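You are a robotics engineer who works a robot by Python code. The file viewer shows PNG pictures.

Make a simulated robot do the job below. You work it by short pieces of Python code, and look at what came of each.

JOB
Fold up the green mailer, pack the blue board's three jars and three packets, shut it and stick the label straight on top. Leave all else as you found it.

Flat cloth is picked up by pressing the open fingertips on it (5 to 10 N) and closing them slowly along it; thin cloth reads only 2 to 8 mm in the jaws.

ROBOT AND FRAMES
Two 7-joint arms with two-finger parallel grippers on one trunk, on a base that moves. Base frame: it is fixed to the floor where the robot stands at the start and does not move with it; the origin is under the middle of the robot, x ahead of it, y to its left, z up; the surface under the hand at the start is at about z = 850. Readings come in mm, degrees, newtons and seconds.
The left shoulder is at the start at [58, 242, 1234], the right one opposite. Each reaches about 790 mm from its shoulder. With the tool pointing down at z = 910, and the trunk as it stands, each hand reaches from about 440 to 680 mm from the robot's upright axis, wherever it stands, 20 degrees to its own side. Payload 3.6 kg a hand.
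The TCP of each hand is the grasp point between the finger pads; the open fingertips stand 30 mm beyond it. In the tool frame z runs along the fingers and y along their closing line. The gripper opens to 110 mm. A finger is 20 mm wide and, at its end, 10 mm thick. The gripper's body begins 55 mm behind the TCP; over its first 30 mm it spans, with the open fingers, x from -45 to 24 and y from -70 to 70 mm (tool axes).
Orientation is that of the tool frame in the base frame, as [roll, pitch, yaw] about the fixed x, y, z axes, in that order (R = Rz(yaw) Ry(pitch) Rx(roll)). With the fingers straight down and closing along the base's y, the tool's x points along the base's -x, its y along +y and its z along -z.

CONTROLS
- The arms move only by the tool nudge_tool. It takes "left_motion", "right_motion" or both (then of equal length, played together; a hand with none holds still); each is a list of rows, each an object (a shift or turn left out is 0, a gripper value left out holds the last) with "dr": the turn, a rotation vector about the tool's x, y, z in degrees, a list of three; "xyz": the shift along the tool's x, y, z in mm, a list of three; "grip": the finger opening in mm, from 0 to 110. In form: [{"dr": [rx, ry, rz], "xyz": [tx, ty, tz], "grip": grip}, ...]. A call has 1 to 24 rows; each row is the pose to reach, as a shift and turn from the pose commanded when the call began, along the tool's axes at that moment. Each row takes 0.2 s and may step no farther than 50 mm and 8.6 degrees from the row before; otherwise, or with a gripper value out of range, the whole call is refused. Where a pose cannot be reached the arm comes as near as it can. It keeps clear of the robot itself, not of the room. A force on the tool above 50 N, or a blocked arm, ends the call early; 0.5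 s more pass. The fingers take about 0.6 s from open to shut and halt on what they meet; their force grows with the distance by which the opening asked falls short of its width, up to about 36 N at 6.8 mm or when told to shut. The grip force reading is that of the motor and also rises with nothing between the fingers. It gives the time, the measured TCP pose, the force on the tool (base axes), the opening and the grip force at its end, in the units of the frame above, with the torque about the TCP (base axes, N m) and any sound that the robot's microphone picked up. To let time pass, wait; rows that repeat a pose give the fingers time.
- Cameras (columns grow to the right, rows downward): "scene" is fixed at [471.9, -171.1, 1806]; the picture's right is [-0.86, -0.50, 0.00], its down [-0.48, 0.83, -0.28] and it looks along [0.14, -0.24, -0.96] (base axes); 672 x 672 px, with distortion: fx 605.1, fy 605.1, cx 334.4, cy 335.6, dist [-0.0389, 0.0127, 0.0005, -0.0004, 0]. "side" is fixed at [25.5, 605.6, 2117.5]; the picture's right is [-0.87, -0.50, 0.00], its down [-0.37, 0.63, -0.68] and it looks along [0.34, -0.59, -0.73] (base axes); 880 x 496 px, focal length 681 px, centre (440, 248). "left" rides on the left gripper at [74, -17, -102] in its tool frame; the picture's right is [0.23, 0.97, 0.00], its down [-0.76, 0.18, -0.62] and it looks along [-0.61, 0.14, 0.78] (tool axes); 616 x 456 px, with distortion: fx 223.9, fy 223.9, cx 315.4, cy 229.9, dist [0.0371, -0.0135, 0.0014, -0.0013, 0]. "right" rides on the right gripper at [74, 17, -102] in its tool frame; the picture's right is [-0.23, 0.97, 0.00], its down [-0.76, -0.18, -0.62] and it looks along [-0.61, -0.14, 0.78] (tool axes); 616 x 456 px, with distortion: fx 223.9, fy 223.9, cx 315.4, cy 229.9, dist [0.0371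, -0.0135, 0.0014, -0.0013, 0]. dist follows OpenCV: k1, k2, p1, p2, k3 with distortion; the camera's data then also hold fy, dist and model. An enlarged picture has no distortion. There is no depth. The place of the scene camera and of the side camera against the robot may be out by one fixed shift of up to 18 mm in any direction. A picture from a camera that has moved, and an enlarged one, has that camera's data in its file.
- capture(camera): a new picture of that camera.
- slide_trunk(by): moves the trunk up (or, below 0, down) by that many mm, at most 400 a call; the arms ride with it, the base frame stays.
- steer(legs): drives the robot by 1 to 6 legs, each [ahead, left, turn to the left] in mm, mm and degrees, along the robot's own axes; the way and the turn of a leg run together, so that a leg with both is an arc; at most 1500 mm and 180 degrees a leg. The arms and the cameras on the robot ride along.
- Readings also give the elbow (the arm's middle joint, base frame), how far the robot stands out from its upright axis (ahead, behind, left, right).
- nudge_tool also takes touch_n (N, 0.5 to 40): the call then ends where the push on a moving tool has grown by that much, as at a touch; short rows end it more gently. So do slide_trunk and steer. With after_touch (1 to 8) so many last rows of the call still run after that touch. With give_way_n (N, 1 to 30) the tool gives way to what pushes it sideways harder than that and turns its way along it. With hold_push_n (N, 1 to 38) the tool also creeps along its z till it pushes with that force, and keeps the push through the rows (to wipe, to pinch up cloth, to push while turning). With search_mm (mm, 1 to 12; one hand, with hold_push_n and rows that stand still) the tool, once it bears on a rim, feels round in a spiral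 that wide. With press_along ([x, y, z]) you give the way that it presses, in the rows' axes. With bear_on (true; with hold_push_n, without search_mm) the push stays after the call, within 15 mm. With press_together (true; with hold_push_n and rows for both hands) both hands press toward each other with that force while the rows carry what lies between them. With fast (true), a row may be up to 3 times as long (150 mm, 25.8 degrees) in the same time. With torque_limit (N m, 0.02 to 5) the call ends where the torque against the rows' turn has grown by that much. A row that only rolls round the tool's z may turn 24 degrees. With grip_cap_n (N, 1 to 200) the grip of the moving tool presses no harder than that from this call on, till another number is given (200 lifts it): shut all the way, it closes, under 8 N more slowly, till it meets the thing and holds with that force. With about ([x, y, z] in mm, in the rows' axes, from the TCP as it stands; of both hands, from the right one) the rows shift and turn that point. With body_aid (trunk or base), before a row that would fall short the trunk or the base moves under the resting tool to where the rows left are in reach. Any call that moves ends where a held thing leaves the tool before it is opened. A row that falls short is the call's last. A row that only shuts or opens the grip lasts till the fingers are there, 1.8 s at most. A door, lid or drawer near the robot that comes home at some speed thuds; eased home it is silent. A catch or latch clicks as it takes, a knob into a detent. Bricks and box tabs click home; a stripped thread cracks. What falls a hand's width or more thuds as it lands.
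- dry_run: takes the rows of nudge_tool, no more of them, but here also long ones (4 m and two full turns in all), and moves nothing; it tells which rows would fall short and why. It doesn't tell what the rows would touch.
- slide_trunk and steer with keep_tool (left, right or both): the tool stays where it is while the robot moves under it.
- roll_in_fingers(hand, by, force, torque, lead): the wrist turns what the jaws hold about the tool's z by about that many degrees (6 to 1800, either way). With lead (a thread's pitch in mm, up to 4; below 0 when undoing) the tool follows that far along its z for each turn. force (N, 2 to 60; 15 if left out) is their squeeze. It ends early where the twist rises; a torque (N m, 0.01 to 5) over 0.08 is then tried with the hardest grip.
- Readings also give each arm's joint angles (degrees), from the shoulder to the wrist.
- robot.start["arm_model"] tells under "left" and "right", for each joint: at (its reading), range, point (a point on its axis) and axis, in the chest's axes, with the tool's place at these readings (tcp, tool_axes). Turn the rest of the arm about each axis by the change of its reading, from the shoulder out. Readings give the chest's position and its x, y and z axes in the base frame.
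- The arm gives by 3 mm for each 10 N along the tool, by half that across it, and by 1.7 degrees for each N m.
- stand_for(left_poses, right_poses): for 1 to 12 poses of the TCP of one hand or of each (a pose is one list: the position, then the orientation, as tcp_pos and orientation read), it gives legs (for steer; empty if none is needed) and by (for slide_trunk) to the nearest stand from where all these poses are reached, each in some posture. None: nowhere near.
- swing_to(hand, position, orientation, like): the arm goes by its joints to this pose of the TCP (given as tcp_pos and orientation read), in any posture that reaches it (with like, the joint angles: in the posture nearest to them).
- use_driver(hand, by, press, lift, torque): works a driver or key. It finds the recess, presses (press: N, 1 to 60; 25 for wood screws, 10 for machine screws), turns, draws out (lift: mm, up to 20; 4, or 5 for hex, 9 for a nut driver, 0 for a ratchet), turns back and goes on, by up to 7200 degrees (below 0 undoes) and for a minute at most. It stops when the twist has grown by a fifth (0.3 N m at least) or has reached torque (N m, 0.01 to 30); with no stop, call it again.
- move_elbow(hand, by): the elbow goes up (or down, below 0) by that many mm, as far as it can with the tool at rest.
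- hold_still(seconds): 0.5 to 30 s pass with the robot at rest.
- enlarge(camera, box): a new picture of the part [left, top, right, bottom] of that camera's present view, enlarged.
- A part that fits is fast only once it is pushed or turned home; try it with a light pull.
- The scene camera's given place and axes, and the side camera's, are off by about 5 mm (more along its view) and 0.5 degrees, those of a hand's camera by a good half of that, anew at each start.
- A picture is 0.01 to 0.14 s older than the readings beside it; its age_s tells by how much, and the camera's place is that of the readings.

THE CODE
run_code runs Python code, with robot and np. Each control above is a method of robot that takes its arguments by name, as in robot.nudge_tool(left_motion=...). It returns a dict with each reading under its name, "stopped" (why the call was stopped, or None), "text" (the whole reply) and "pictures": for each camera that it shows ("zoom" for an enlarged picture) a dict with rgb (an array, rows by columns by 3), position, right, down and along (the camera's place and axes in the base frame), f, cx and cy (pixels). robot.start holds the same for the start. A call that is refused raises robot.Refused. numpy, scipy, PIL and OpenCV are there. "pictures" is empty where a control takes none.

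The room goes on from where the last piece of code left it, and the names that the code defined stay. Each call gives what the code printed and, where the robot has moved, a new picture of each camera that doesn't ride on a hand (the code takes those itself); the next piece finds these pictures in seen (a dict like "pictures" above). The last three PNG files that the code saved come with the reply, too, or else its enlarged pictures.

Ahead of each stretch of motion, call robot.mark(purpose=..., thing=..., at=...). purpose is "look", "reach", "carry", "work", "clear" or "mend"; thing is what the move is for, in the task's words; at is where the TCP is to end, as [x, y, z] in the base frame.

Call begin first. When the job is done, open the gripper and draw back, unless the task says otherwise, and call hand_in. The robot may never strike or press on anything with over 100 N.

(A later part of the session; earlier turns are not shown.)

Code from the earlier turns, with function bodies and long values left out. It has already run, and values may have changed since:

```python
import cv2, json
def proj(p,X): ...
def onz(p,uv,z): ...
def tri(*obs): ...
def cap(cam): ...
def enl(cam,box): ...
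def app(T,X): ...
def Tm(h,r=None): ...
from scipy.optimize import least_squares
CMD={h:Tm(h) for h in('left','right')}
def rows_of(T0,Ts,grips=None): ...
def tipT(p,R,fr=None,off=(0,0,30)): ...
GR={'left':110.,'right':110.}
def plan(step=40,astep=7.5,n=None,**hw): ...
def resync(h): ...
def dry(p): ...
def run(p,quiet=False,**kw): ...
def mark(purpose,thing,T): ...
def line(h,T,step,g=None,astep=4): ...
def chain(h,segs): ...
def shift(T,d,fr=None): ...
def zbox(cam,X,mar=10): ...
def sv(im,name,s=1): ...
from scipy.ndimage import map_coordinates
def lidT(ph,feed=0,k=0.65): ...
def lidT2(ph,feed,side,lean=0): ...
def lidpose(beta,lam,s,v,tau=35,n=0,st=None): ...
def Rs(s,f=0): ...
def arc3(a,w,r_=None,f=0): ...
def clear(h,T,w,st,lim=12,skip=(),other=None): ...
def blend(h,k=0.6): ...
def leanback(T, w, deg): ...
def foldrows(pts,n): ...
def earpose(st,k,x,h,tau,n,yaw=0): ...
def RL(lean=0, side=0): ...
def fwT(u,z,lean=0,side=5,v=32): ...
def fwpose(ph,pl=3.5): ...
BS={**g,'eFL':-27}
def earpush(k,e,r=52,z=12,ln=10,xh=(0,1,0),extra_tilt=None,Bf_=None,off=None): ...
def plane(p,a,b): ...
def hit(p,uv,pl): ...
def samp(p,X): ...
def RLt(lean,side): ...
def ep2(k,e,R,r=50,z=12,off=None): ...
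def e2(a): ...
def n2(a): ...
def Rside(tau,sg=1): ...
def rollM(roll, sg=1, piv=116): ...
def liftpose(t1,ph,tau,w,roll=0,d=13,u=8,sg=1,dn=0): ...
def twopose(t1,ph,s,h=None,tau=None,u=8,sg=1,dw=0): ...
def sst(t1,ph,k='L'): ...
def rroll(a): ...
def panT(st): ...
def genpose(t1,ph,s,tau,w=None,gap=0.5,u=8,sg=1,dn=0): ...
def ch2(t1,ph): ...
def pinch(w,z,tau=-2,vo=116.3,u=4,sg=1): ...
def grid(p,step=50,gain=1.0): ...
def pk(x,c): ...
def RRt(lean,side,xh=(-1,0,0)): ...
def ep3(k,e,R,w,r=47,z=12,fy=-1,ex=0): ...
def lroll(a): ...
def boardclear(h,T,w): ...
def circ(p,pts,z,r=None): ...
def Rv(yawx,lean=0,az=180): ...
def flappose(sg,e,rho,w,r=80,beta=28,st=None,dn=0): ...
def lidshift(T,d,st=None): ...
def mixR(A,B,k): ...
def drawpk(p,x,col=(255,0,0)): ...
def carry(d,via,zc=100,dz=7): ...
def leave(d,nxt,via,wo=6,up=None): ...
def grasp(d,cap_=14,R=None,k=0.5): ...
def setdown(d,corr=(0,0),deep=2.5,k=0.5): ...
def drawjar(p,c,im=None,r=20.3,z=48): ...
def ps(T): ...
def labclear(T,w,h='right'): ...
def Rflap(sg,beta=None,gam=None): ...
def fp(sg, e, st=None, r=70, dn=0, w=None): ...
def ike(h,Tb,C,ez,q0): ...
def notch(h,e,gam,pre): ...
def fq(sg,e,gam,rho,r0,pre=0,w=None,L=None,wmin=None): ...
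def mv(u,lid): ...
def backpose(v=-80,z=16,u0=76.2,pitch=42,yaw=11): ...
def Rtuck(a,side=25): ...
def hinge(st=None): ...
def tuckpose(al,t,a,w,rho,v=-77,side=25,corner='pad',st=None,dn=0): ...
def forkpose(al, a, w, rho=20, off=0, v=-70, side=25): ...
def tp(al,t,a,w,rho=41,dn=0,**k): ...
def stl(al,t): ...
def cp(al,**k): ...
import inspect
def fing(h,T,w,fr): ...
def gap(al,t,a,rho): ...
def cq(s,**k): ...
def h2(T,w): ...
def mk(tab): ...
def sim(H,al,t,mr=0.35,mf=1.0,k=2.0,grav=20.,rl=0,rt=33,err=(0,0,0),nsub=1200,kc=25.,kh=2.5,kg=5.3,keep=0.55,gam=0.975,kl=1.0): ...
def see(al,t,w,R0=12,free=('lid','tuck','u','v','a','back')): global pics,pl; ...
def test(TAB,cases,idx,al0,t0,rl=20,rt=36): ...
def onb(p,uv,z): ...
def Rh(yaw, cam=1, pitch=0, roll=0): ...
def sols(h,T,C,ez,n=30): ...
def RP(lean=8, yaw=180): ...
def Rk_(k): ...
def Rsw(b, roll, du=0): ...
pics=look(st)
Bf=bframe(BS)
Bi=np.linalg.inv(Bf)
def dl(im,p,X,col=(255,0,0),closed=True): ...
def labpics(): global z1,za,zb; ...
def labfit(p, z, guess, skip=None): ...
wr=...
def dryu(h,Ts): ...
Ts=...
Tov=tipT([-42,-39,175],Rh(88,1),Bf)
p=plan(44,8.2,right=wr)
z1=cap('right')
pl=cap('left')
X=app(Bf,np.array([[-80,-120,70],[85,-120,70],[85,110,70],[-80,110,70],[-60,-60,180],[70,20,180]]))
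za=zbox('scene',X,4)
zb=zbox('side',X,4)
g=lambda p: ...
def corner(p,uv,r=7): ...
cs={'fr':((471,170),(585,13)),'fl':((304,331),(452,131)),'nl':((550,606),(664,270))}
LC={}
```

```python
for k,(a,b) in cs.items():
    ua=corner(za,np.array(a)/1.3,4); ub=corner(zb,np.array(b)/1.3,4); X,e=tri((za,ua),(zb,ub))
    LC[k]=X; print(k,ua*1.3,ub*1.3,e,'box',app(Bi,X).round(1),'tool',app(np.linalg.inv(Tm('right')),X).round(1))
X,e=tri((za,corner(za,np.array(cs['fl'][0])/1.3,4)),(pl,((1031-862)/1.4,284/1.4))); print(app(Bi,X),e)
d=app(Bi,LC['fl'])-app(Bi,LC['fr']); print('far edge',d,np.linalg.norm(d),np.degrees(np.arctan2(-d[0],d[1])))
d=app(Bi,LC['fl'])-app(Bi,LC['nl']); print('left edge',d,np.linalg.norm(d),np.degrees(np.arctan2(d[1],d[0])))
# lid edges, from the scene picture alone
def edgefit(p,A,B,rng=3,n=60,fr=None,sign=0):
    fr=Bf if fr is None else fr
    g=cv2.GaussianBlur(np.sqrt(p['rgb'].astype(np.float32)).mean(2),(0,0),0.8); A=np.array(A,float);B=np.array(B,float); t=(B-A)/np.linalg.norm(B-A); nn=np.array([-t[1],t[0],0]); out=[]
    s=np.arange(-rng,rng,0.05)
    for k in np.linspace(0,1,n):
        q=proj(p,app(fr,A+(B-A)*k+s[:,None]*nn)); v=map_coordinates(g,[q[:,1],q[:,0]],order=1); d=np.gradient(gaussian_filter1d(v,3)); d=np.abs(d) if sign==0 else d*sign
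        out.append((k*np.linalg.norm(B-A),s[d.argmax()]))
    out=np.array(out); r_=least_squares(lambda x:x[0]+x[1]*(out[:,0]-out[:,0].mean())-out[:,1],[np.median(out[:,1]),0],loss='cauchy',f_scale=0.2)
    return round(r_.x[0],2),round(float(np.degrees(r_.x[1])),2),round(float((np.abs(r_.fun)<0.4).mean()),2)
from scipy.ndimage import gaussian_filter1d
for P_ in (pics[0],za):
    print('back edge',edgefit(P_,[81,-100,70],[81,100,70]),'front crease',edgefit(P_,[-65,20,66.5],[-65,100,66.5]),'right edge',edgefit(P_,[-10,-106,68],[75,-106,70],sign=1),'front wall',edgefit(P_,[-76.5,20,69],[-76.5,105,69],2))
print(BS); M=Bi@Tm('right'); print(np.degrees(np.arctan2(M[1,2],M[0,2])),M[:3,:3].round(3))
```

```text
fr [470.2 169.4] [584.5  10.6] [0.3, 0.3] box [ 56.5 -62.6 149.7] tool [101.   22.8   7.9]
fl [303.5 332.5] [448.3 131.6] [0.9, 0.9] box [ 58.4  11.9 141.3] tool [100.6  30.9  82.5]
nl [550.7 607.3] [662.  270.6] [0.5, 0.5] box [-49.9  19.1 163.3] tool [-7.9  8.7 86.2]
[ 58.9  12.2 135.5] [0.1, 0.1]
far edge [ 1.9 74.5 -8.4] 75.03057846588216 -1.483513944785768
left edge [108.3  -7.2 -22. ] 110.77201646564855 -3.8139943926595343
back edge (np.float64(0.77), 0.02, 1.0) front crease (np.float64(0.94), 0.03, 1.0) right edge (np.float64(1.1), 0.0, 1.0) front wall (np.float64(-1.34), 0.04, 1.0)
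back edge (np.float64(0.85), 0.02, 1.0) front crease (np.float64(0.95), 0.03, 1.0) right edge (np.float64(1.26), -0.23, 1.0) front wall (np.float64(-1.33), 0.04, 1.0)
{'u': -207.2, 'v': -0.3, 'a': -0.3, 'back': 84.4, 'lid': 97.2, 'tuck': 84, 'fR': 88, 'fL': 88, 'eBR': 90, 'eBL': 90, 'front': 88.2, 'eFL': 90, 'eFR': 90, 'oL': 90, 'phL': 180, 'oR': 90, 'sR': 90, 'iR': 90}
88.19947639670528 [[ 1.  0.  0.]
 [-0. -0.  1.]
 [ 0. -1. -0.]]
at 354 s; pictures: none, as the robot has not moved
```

```python
resync('right')
T1=tipT([-38.5,-37.5,108],Rh(89.7,1),Bf); T2=tipT([-39.6,-38.6,90],Rh(89.7,1),Bf)
print(clear('right',T1,0,BS,lim=15),clear('right',T2,0,BS,lim=15))
mark('carry','label',T2)
r=run({'right':chain('right',[(tipT([-39,-38,125],Rh(89.7,1),Bf),17),(T1,9)])})
def labnow(guess):
    global za,zb,pl,z1
    X=app(Bf,np.array([[-80,-120,70],[85,-120,70],[85,60,70],[-80,60,70]]))
    za=zbox('scene',X,3); zb=zbox('side',X,3); pl=cap('left'); z1=cap('right')
    sv(np.hstack([g(z1),g(pl)]),'a.png',1.4); sv(za['rgb'],'b.png',1.3); sv(zb['rgb'],'c.png',1.3)
    out={}
    for k,X in guess.items():
        ua=corner(za,proj(za,X[None])[0],7); ub=corner(zb,proj(zb,X[None])[0],7); Y,e=tri((za,ua),(zb,ub)); out[k]=Y
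        print(k,(ua*1.3).round(),(ub*1.3).round(),e,'box',app(Bi,Y).round(1),'tool',app(np.linalg.inv(Tm('right')),Y).round(1))
    return out
LT={'fr':[101,22.8,7.9],'fl':[100.6,30.9,82.5],'nl':[-7.9,8.7,86.2]}
LC=labnow({k:app(Tm('right'),v) for k,v in LT.items()})
```

```text
['body/eFR 9', 'body/oR 6', 'body/sR 7', 'body/iR 12'] ['f+/eFR 4', 'f+/lid 6', 'f+/fR 6', 'f+/oR 1', 'f+/sR 1', 'f+/iR 1', 'body/front 15', 'body/eFR 10', 'body/oR 7', 'body/sR 7', 'body/iR 13']
R tip [-245.7  -38.6  108.9] z [0.01, 1.0, 0.0] x [1.0, -0.01, -0.01] F [ 0.7 -0.1 -0.1] w 0.2 g 35.3 err [ 0.1 -1.   0.8] 0.3deg q [  84   46 -130  100 -125  -56  124] elb [-343. -434.  319.]
fr [368. 197.] [505. 126.] [0.2, 0.2] box [ 63.1 -62.4  83.9] tool [101.7  24.4   6.8]
fl [193. 378.] [351. 268.] [0.0, 0.0] box [63.3 12.5 75.8] tool [101.4  32.6  81.6]
nl [462. 669.] [603. 430.] [0.5, 0.5] box [-46.   17.4  97.7] tool [-8.  11.3 85.8]
at 356 s; pictures: scene, side, a.png, b.png, c.png
```

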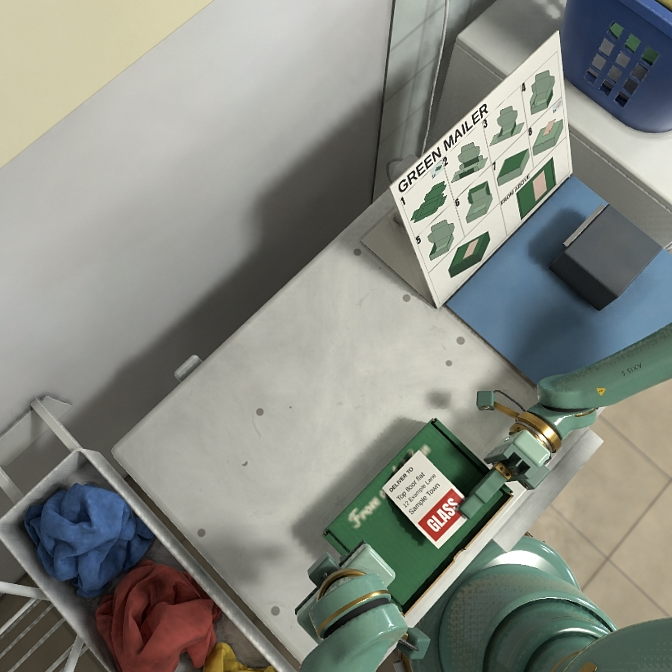

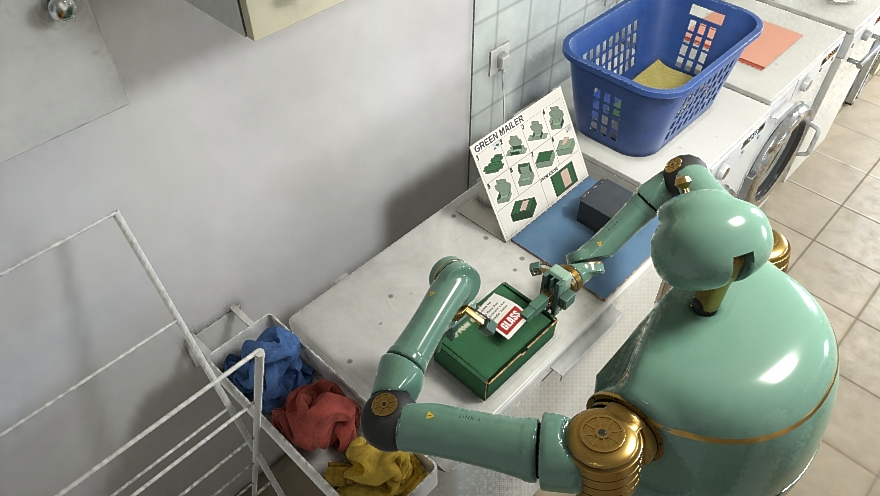

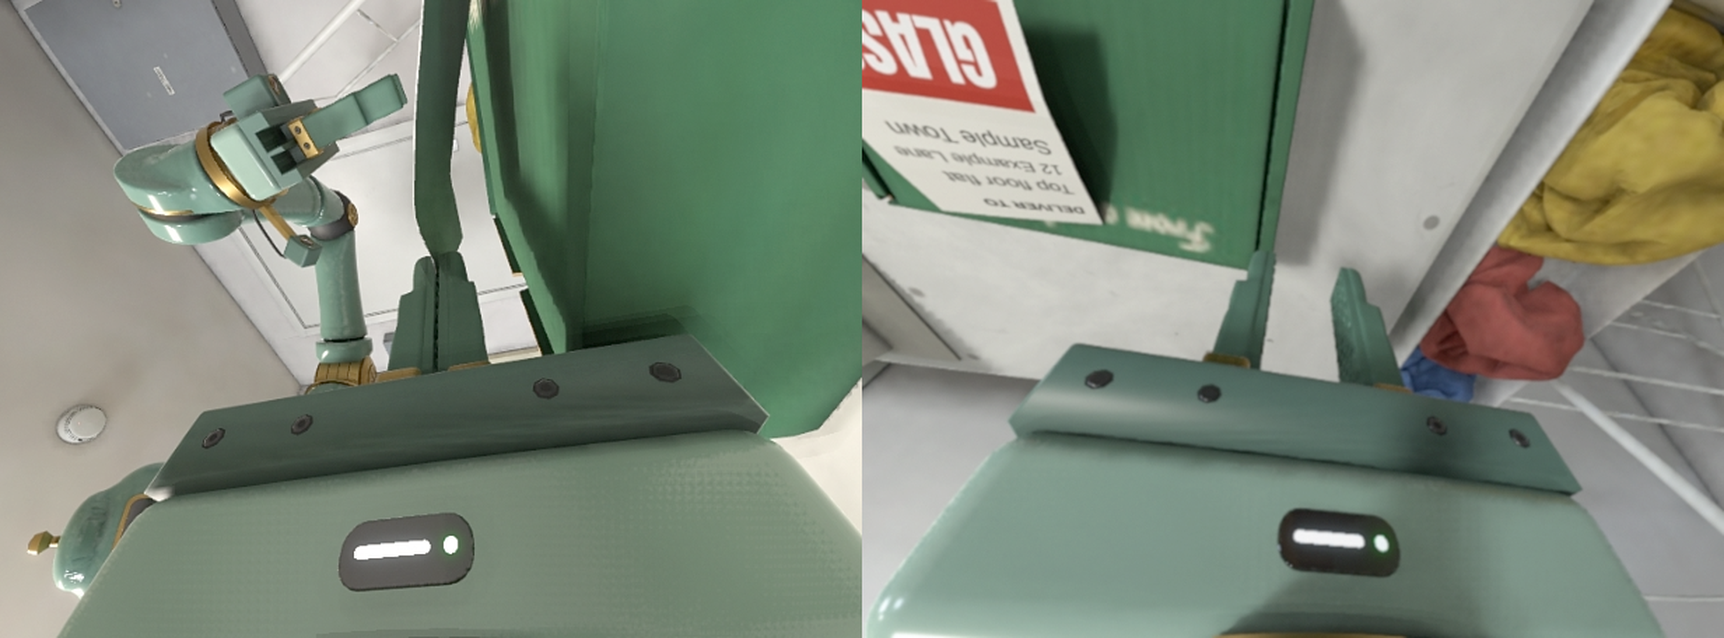

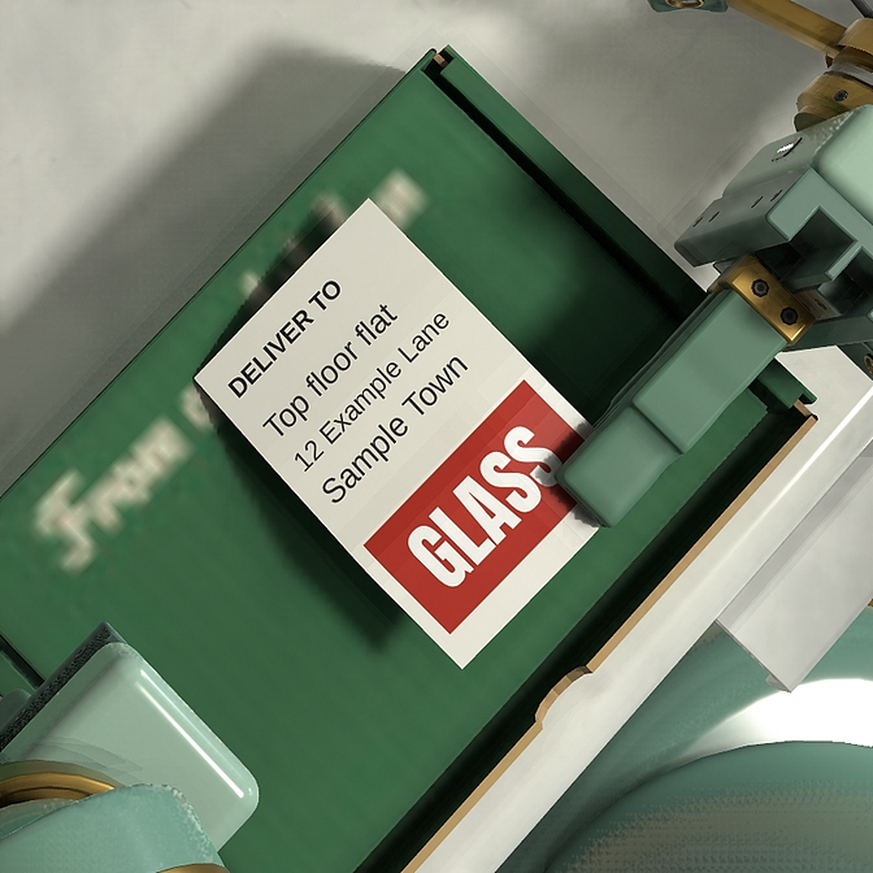

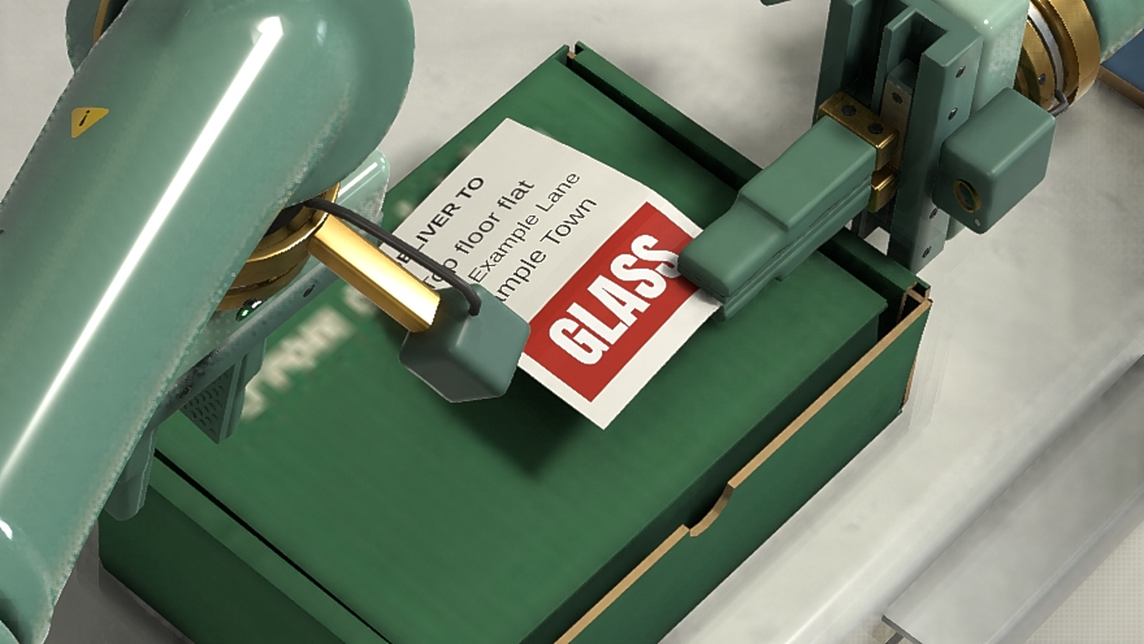

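```python
blend('left',0.5)
T2=shift(CMD['right'],[-1,0.3,-14.5],Bf)
Th=tipT([51,-20.3,92],RP(0),Bf)
pL=plan(30,7,left=[tipT([44,40,122],RP(4),Bf),tipT([50,-10,110],RP(1),Bf),Th])['left']; n=len(pL)
pR=line('right',T2,3.7); pR+= [(T2,None)]*(n-len(pR))
print(n,[clear('left',a,30,BS,lim=12,other=(b,0)) for (a,_),(b,_) in zip(pL,pR)],clear('left',tipT([51,-20.3,69],RP(0),Bf),30,BS,lim=1,other=(T2,0)))
mark('carry','label: lay it on the lid',T2)
r=run({'left':pL,'right':pR})
pl=cap('left'); z1=cap('right'); X=app(Bf,np.array([[-80,-120,70],[85,-120,70],[85,60,70],[-80,60,70]])); za=zbox('scene',X,3); zb=zbox('side',X,3)
sv(np.hstack([g(z1),g(pl)]),'a.png',1.5); sv(za['rgb'],'b.png',1.0); sv(zb['rgb'],'c.png',1.0)
```

```text
6 [[], [], [], [], [], []] ['f+/lid -1', 'f-/lid -1']
L tip [-155.6  -22.8   92.9] z [0.0, 0.01, -1.0] x [-1.0, 0.01, -0.0] F [ 0.7 -0.4  0. ] w 30.1 g 0.0 err [ 0.7 -2.1  0.9] 0.4deg q [  84    0  -86   72  112 -109  103] elb [-288.  235.  325.]
R tip [-246.9  -37.8   93.6] z [0.01, 1.0, 0.0] x [1.0, -0.01, -0.01] F [0.5 0.4 0.6] w 0.2 g 35.4 err [-0.  -0.5  0.1] 0.3deg q [  82   45 -130   98 -125  -57  124] elb [-340. -429.  312.]
at 357 s; pictures: scene, side, a.png, b.png, c.png
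```

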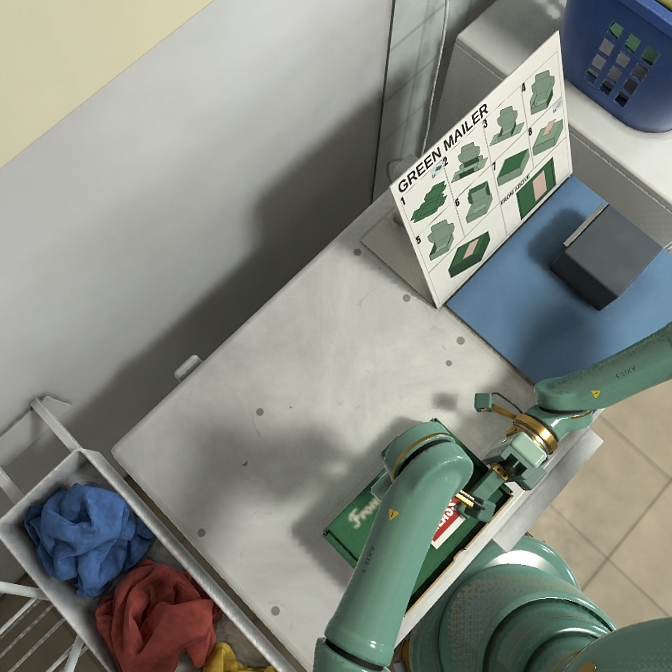

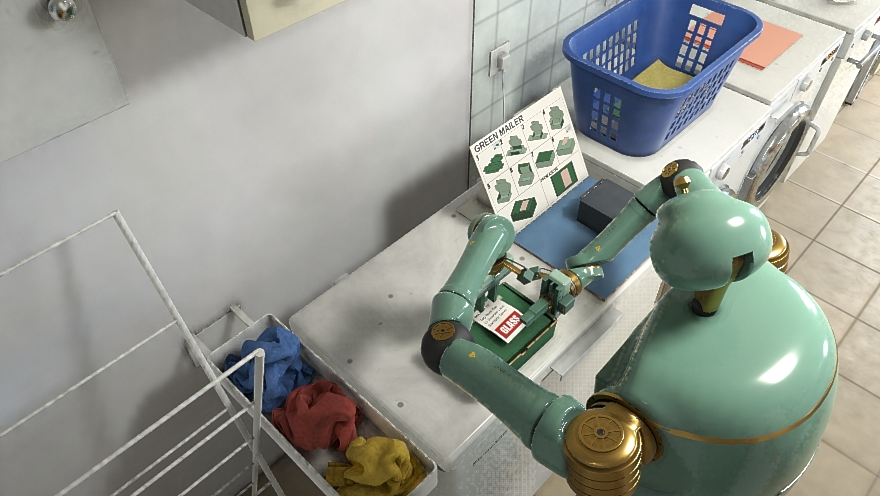

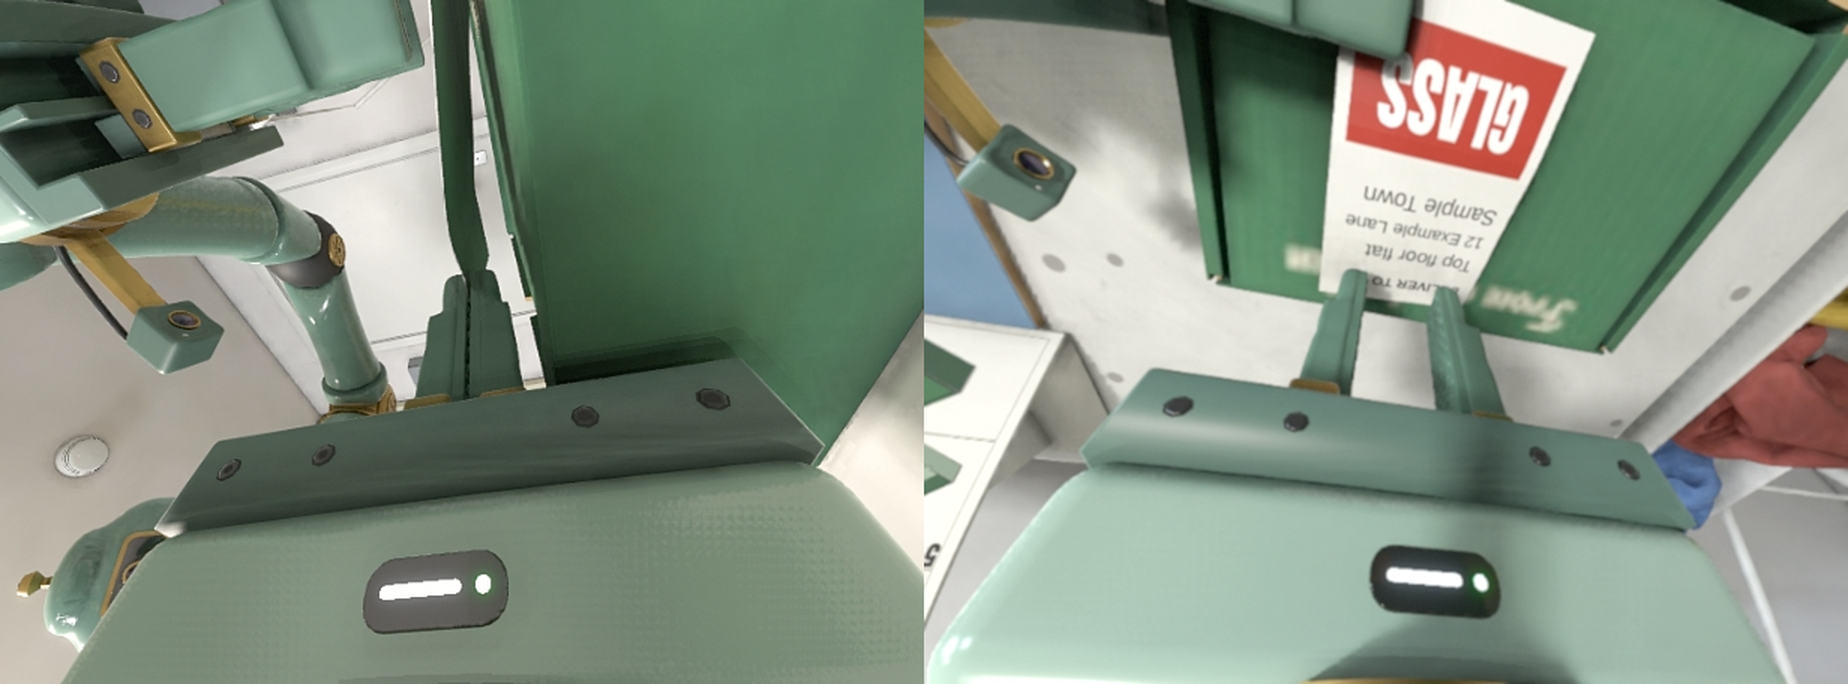

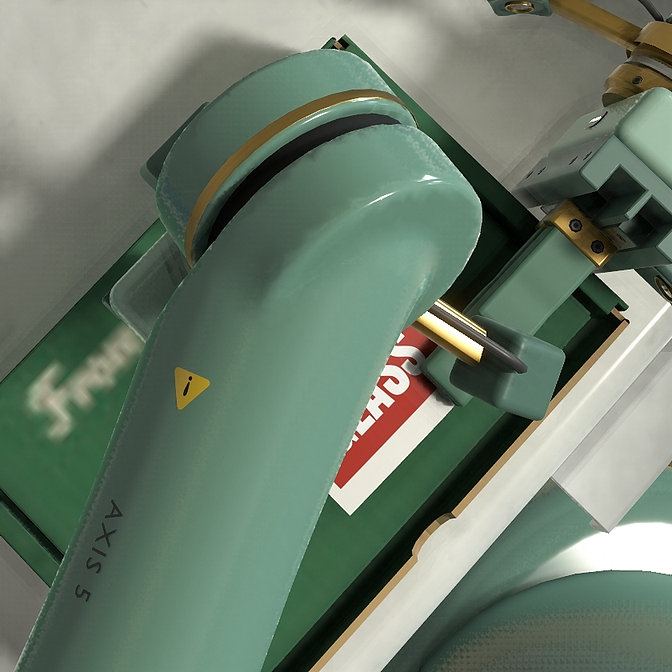

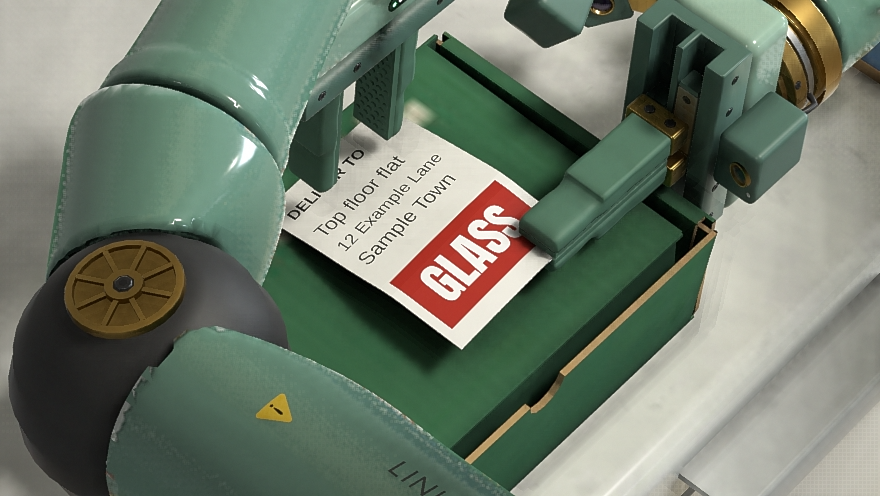

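```python
zl=enl('left',[170,20,500,260])
def rectb(p,z=None,u=(-80,95),v=(-125,125),s=4):
    U,V=np.meshgrid(np.arange(u[1],u[0],-1/s),np.arange(v[1],v[0],-1/s),indexing='ij'); Z=70.4+(U-80)*np.tan(np.radians(1.6)) if z is None else U*0+z
    q=proj(p,app(Bf,np.stack([U,V,Z],-1).reshape(-1,3))).reshape(*U.shape,2).astype(np.float32)
    return cv2.remap(g(p),q[...,0],q[...,1],cv2.INTER_CUBIC)
im=rectb(zl); s=4
cv2.rectangle(im,(int((125-17.7)*s),int((95-63.5)*s)),(int((125+58.3)*s),int((95+49.5)*s)),(255,0,255),1); sv(im,'a.png',1.2)
print('far edge',edgefit(zl,[63,-28,70],[63,-8,70],4,20),'lid back',edgefit(zl,[81,30,70],[81,95,70]),edgefit(zl,[81,-100,70],[81,-60,70]))
X,e=tri((za,corner(za,(350,514),4)),(zb,corner(zb,(461,348),4))); print('nl',app(Bi,X),e)
X,e=tri((pl,corner(pl,((1593-924)/1.5,34/1.5),3)),(zb,corner(zb,(461,348),4))); print('nl',app(Bi,X),e)
print('fr',onb(pl,corner(pl,((1320-924)/1.5,291/1.5),3),70),'fl',onb(pl,((1464-924)/1.5,308/1.5),70))
```

```text
far edge (np.float64(1.27), 0.37, 0.65) lid back (np.float64(0.46), 0.15, 0.95) (np.float64(-0.16), 0.28, 1.0)
nl [-46.5  18.3  86.1] [0.5, 0.5]
nl [-44.8  17.5  84.4] [1.4, 1.4]
fr [ 72.8 -59.6  70. ] fl [66.7 18.6 70. ]
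at 357 s; pictures: a.png
```

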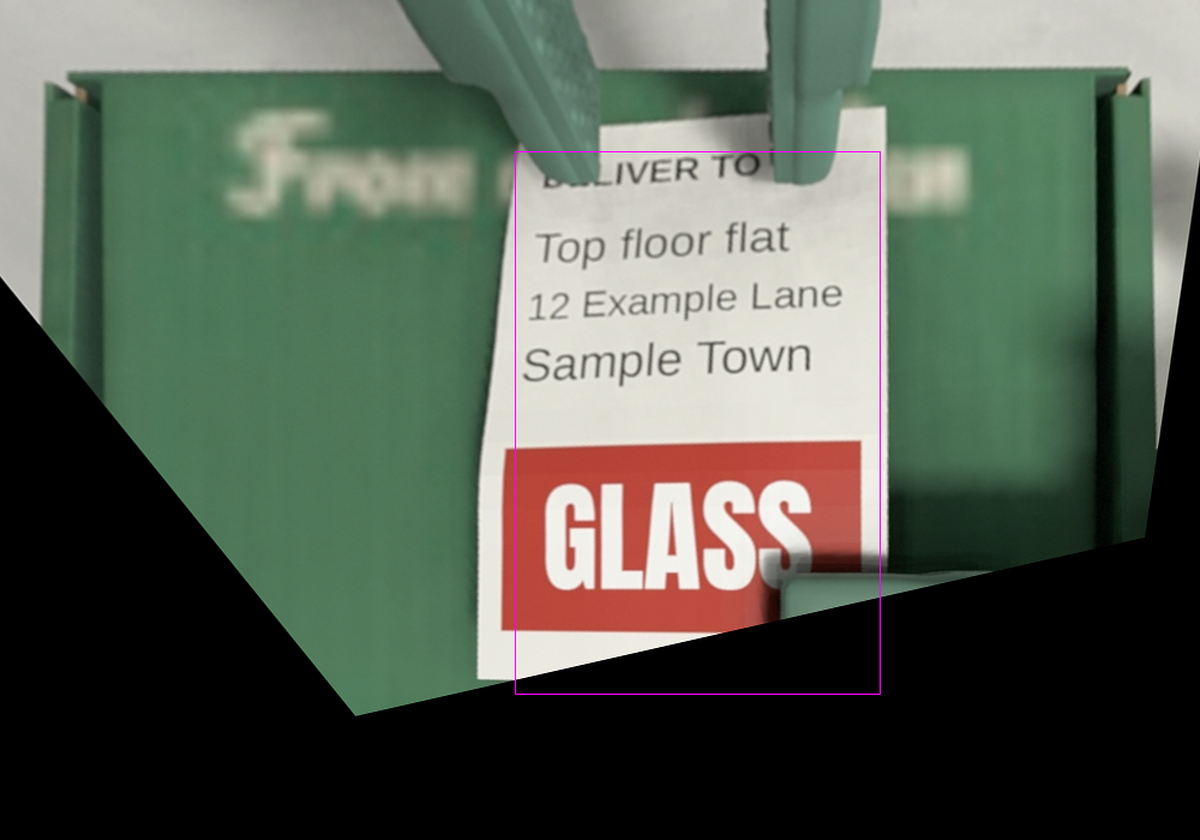

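```python
blend('left',0.7)
T3=shift(CMD['right'],[-3,0,0],Bf)
Tpz=tipT([51,-20.3,66.5],RP(0),Bf)
pL=chain('left',[(tipT([51,-20.3,84],RP(0),Bf),5),(Tpz,3.6)]); pR=line('right',T3,1.6); pR+=[(T3,None)]*(len(pL)-len(pR))
mark('work','label: press its far end on',Tpz)
r=run({'left':pL,'right':pR},touch_n=5); print(r.get('stopped'))
pl=cap('left'); zl=enl('left',[170,20,500,260]); z1=cap('right'); zb=zbox('side',X_:=app(Bf,np.array([[-80,-120,70],[85,-120,70],[85,60,70],[-80,60,70]])),3); za=zbox('scene',X_,3)
im=rectb(zl); cv2.rectangle(im,(int((125-17.7)*s),int((95-63.5)*s)),(int((125+58.3)*s),int((95+49.5)*s)),(255,0,255),1); sv(im,'a.png',1.2)
sv(np.hstack([g(z1),g(pl)]),'b.png',1.5); sv(zb['rgb'],'c.png',1.2)
```

```text
>> stopped in row 7 (left hand): the force on the tool changed by as much as was asked; the commanded pose now lies on the row's line, as far along as the tool got
L tip [-155.7  -20.2   71.4] z [-0.0, -0.0, -1.0] x [-1.0, 0.01, 0.0] F [-0.3  0.3  0.4] w 30.1 g 0.1 err [0. 0. 0.] 0.0deg q [  82    1  -86   71  110 -107  101] elb [-289.  238.  310.]
R tip [-248.   -38.6   95. ] z [0.01, 1.0, 0.0] x [1.0, -0.01, -0.01] F [ 0.1 -0.4 -0.1] w 0.2 g 35.6 err [0. 0. 0.] 0.0deg q [  82   45 -130   99 -125  -57  123] elb [-342. -426.  311.]
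stopped in row 7 (left hand): the force on the tool changed by as much as was asked; the commanded pose now lies on the row's line, as far along as the tool got
at 359 s; pictures: scene, side, a.png, b.png, c.png
```

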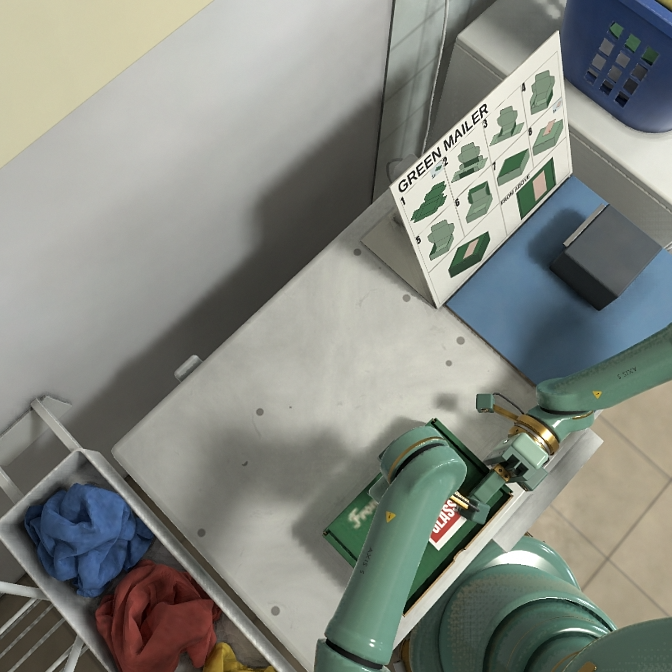

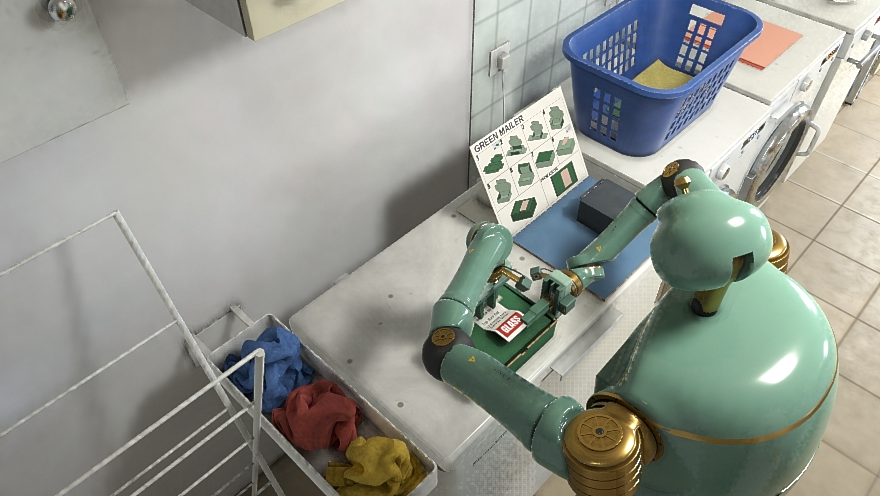

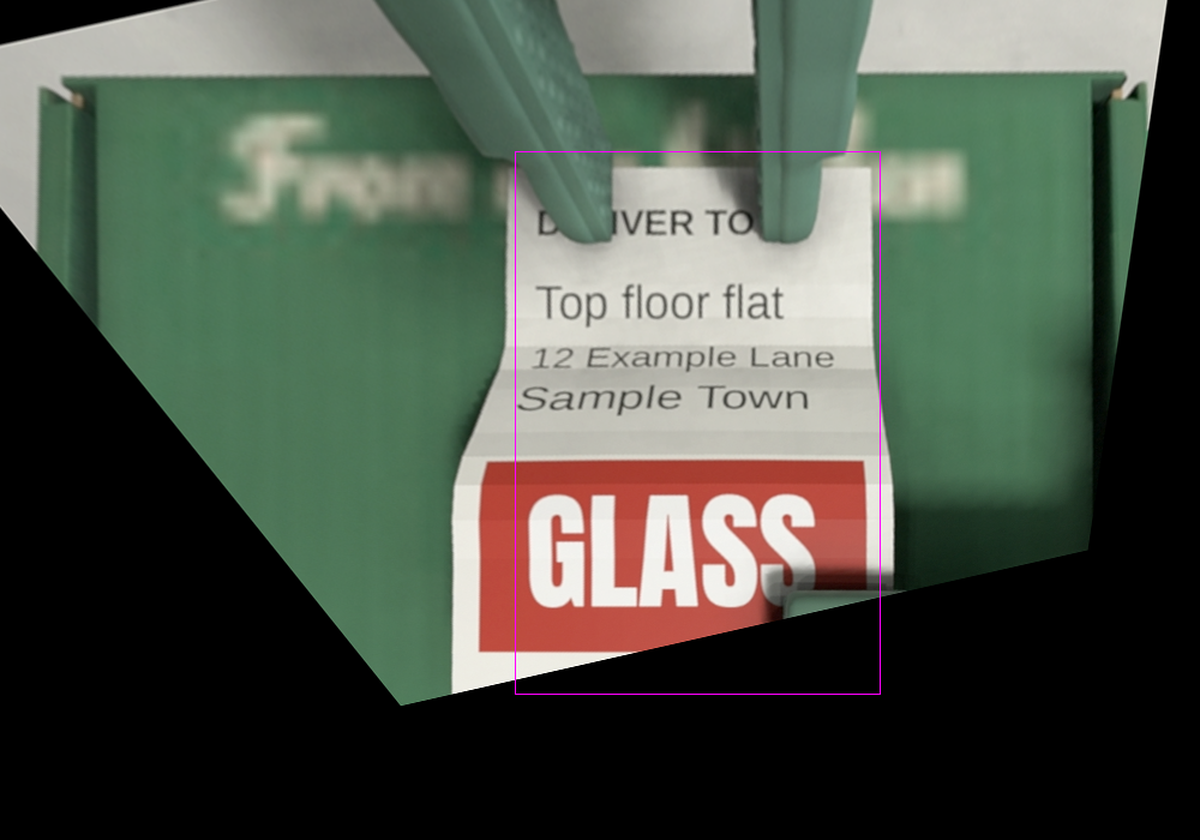

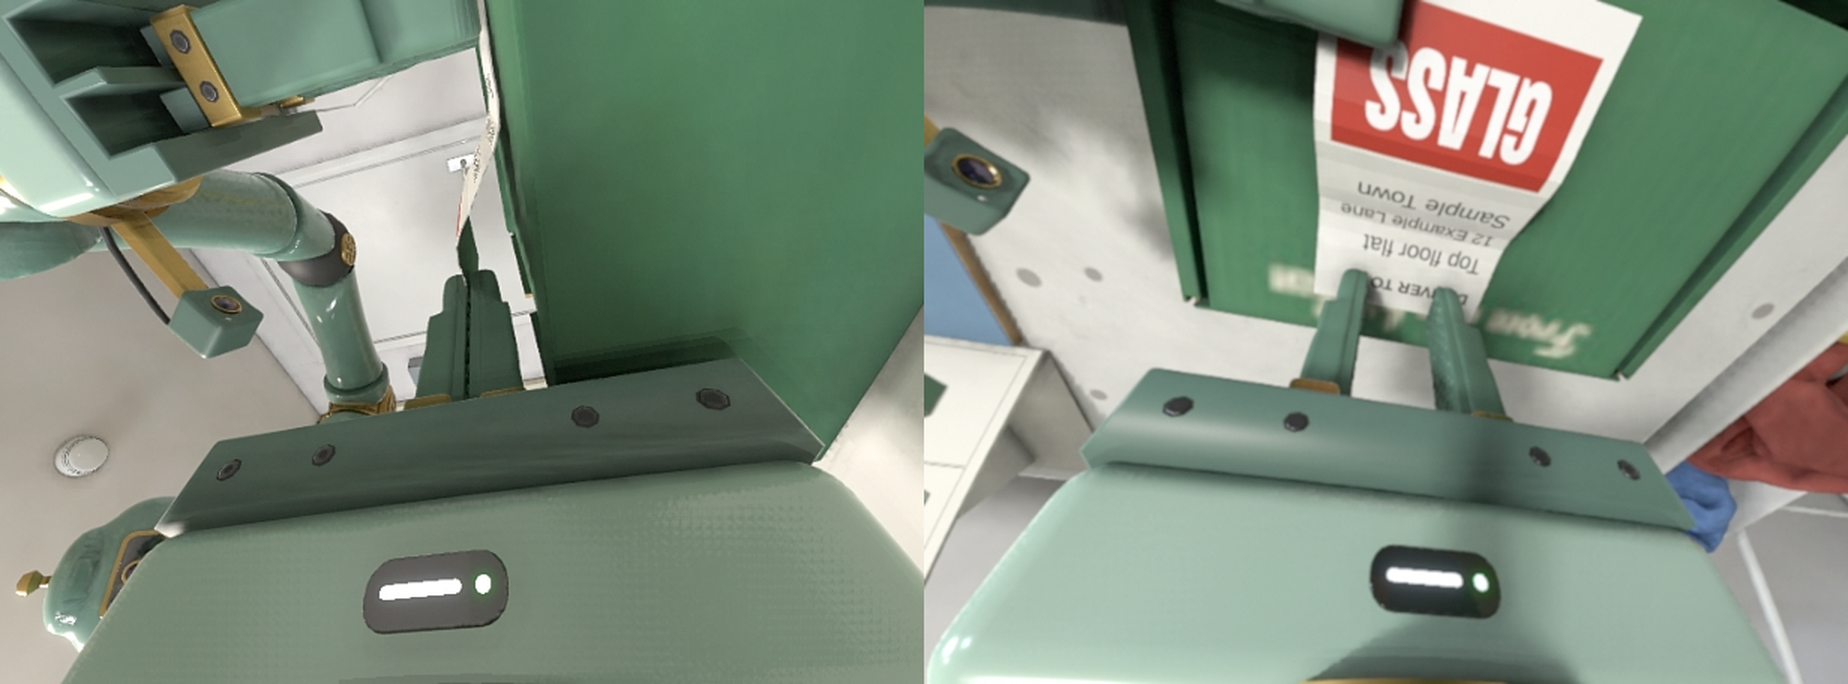

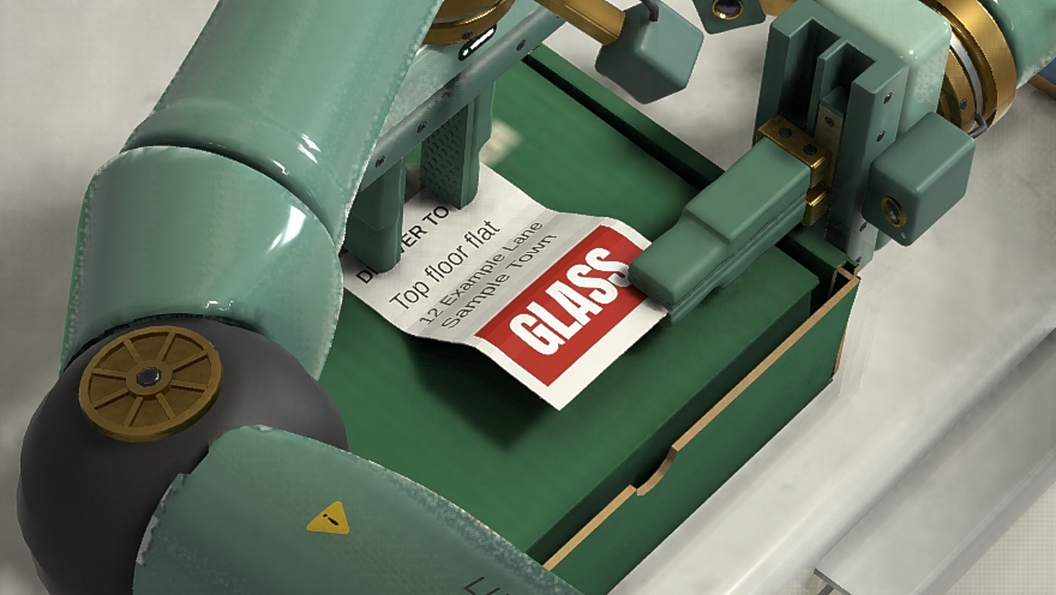

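```python
TL=shift(CMD['left'],[0,0,-2.6],Bf); T0=CMD['right']
pR=[(T0,None),(shift(T0,[0,0,3.5],Bf),9),(shift(T0,[-2,-6,4],Bf),None),(shift(T0,[-6,-20,4],Bf),None),(shift(T0,[-9,-42,6],Bf),None)]
Tend=tipT([-262,-225,190],Rh(68,1))
keep=(CMD['right'].copy(),GR['right']); CMD['right']=pR[-1][0]; GR['right']=9
p2=plan(36,7,right=[(tipT([-55,-130,130],Rh(86,1),Bf),25),(Tend,60)])['right']; CMD['right'],GR['right']=keep
dry({'right':pR+p2})
for T,w in pR+p2: print(app(Bi@T,[0,0,30]).round(),w,clear('right',T,w or 9,BS,lim=8),labclear(T,w or 9))
```

```text
dry(10 rows): every row is in reach
[-41. -39.  95.] None ['f+/eFR 5', 'f+/lid 6', 'f+/fR 6', 'f+/oR 1', 'f+/sR 1', 'f+/iR 1', 'body/oR 7', 'body/sR 7'] label 162.9 disp 135.3 card 165
[-41. -39.  98.] 9 ['f+/oR 5', 'f+/sR 4', 'f+/iR 4', 'body/oR 7', 'body/sR 7'] label 163.0 disp 135.5 card 166
[-43. -45.  99.] None ['f+/oR 5', 'f+/sR 5', 'f+/iR 8'] label 158.1 disp 130.1 card 165
[-47. -59.  99.] None [] label 146.6 disp 117.5 card 162
[-50. -81. 101.] None [] label 128.3 disp 97.8 card 159
[ -53. -109.  118.] 18.34409125903357 [] label 110.8 disp 79.7 card 169
[ -55. -138.  135.] 28.0626624561937 [] label 102.3 disp 70.5 card 185
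[ -55. -167.  153.] 38.708441637462464 [] label 107.5 disp 77.2 card 207
[ -55. -196.  171.] 49.354220818731235 [] label 113.0 disp 88.0 card 230
[ -54. -225.  190.] 60.0 [] label 99.1 disp 78.0 card 252
at 359 s; pictures: scene, side
```

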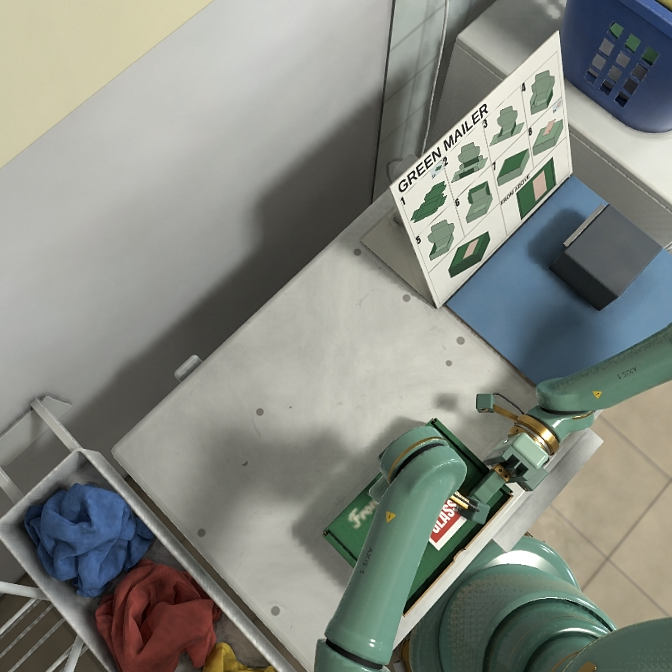

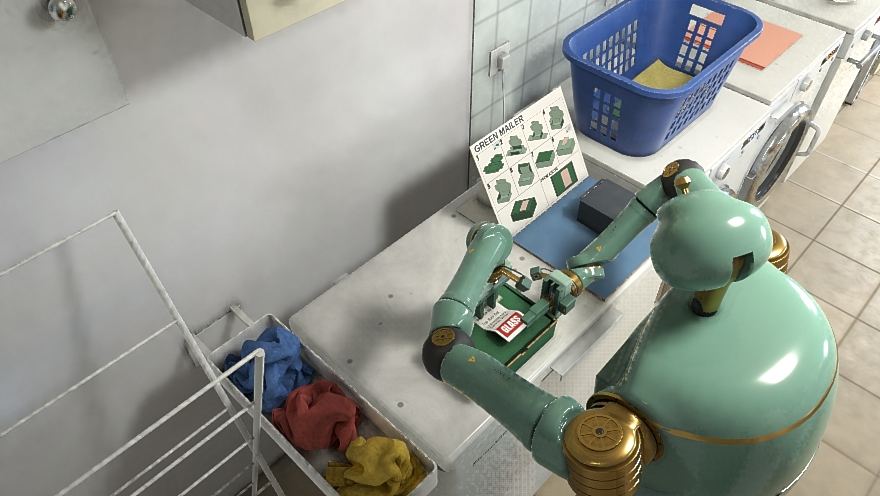

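```python
pR=[(shift(T0,[0.5,0,3],Bf),None),(shift(T0,[0.5,0,4],Bf),9),(shift(T0,[0,-6,4],Bf),None),(shift(T0,[-4,-20,4],Bf),None),(shift(T0,[-8,-42,6],Bf),None)]
pL=[(TL,None)]*len(pR)
mark('clear','label: let go of its near end',pR[-1][0])
r=run({'left':pL,'right':pR})
def labshow():
    global pl,zl,z1,zb,za
    pl=cap('left'); zl=enl('left',[170,0,500,245]); z1=cap('right'); zb=zbox('side',X_,3); za=zbox('scene',X_,3)
    im=rectb(zl); cv2.rectangle(im,(int((125-17.7)*s),int((95-63.5)*s)),(int((125+58.3)*s),int((95+49.5)*s)),(255,0,255),1); sv(im,'a.png',1.2)
    sv(np.hstack([g(z1),g(pl)]),'b.png',1.5); sv(zb['rgb'],'c.png',1.2)
labshow()
```

```text
L tip [-158.   -19.4   71.6] z [-0.0, -0.0, -1.0] x [-1.0, 0.01, 0.0] F [-0.9  0.9  6.5] w 30.0 g 0.0 err [-2.3  0.9  2.8] 0.1deg q [  82    1  -87   72  109 -107  102] elb [-290.  238.  307.]
R tip [-259.   -80.7   99.4] z [0.02, 1.0, -0.0] x [1.0, -0.02, -0.01] F [-0.1  0.3 -0.2] w 10.0 g 0.1 err [-2.8 -0.2 -1.5] 0.1deg q [  82   53 -128  101 -132  -59  129] elb [-370. -458.  317.]
at 361 s; pictures: scene, side, a.png, b.png, c.png
```

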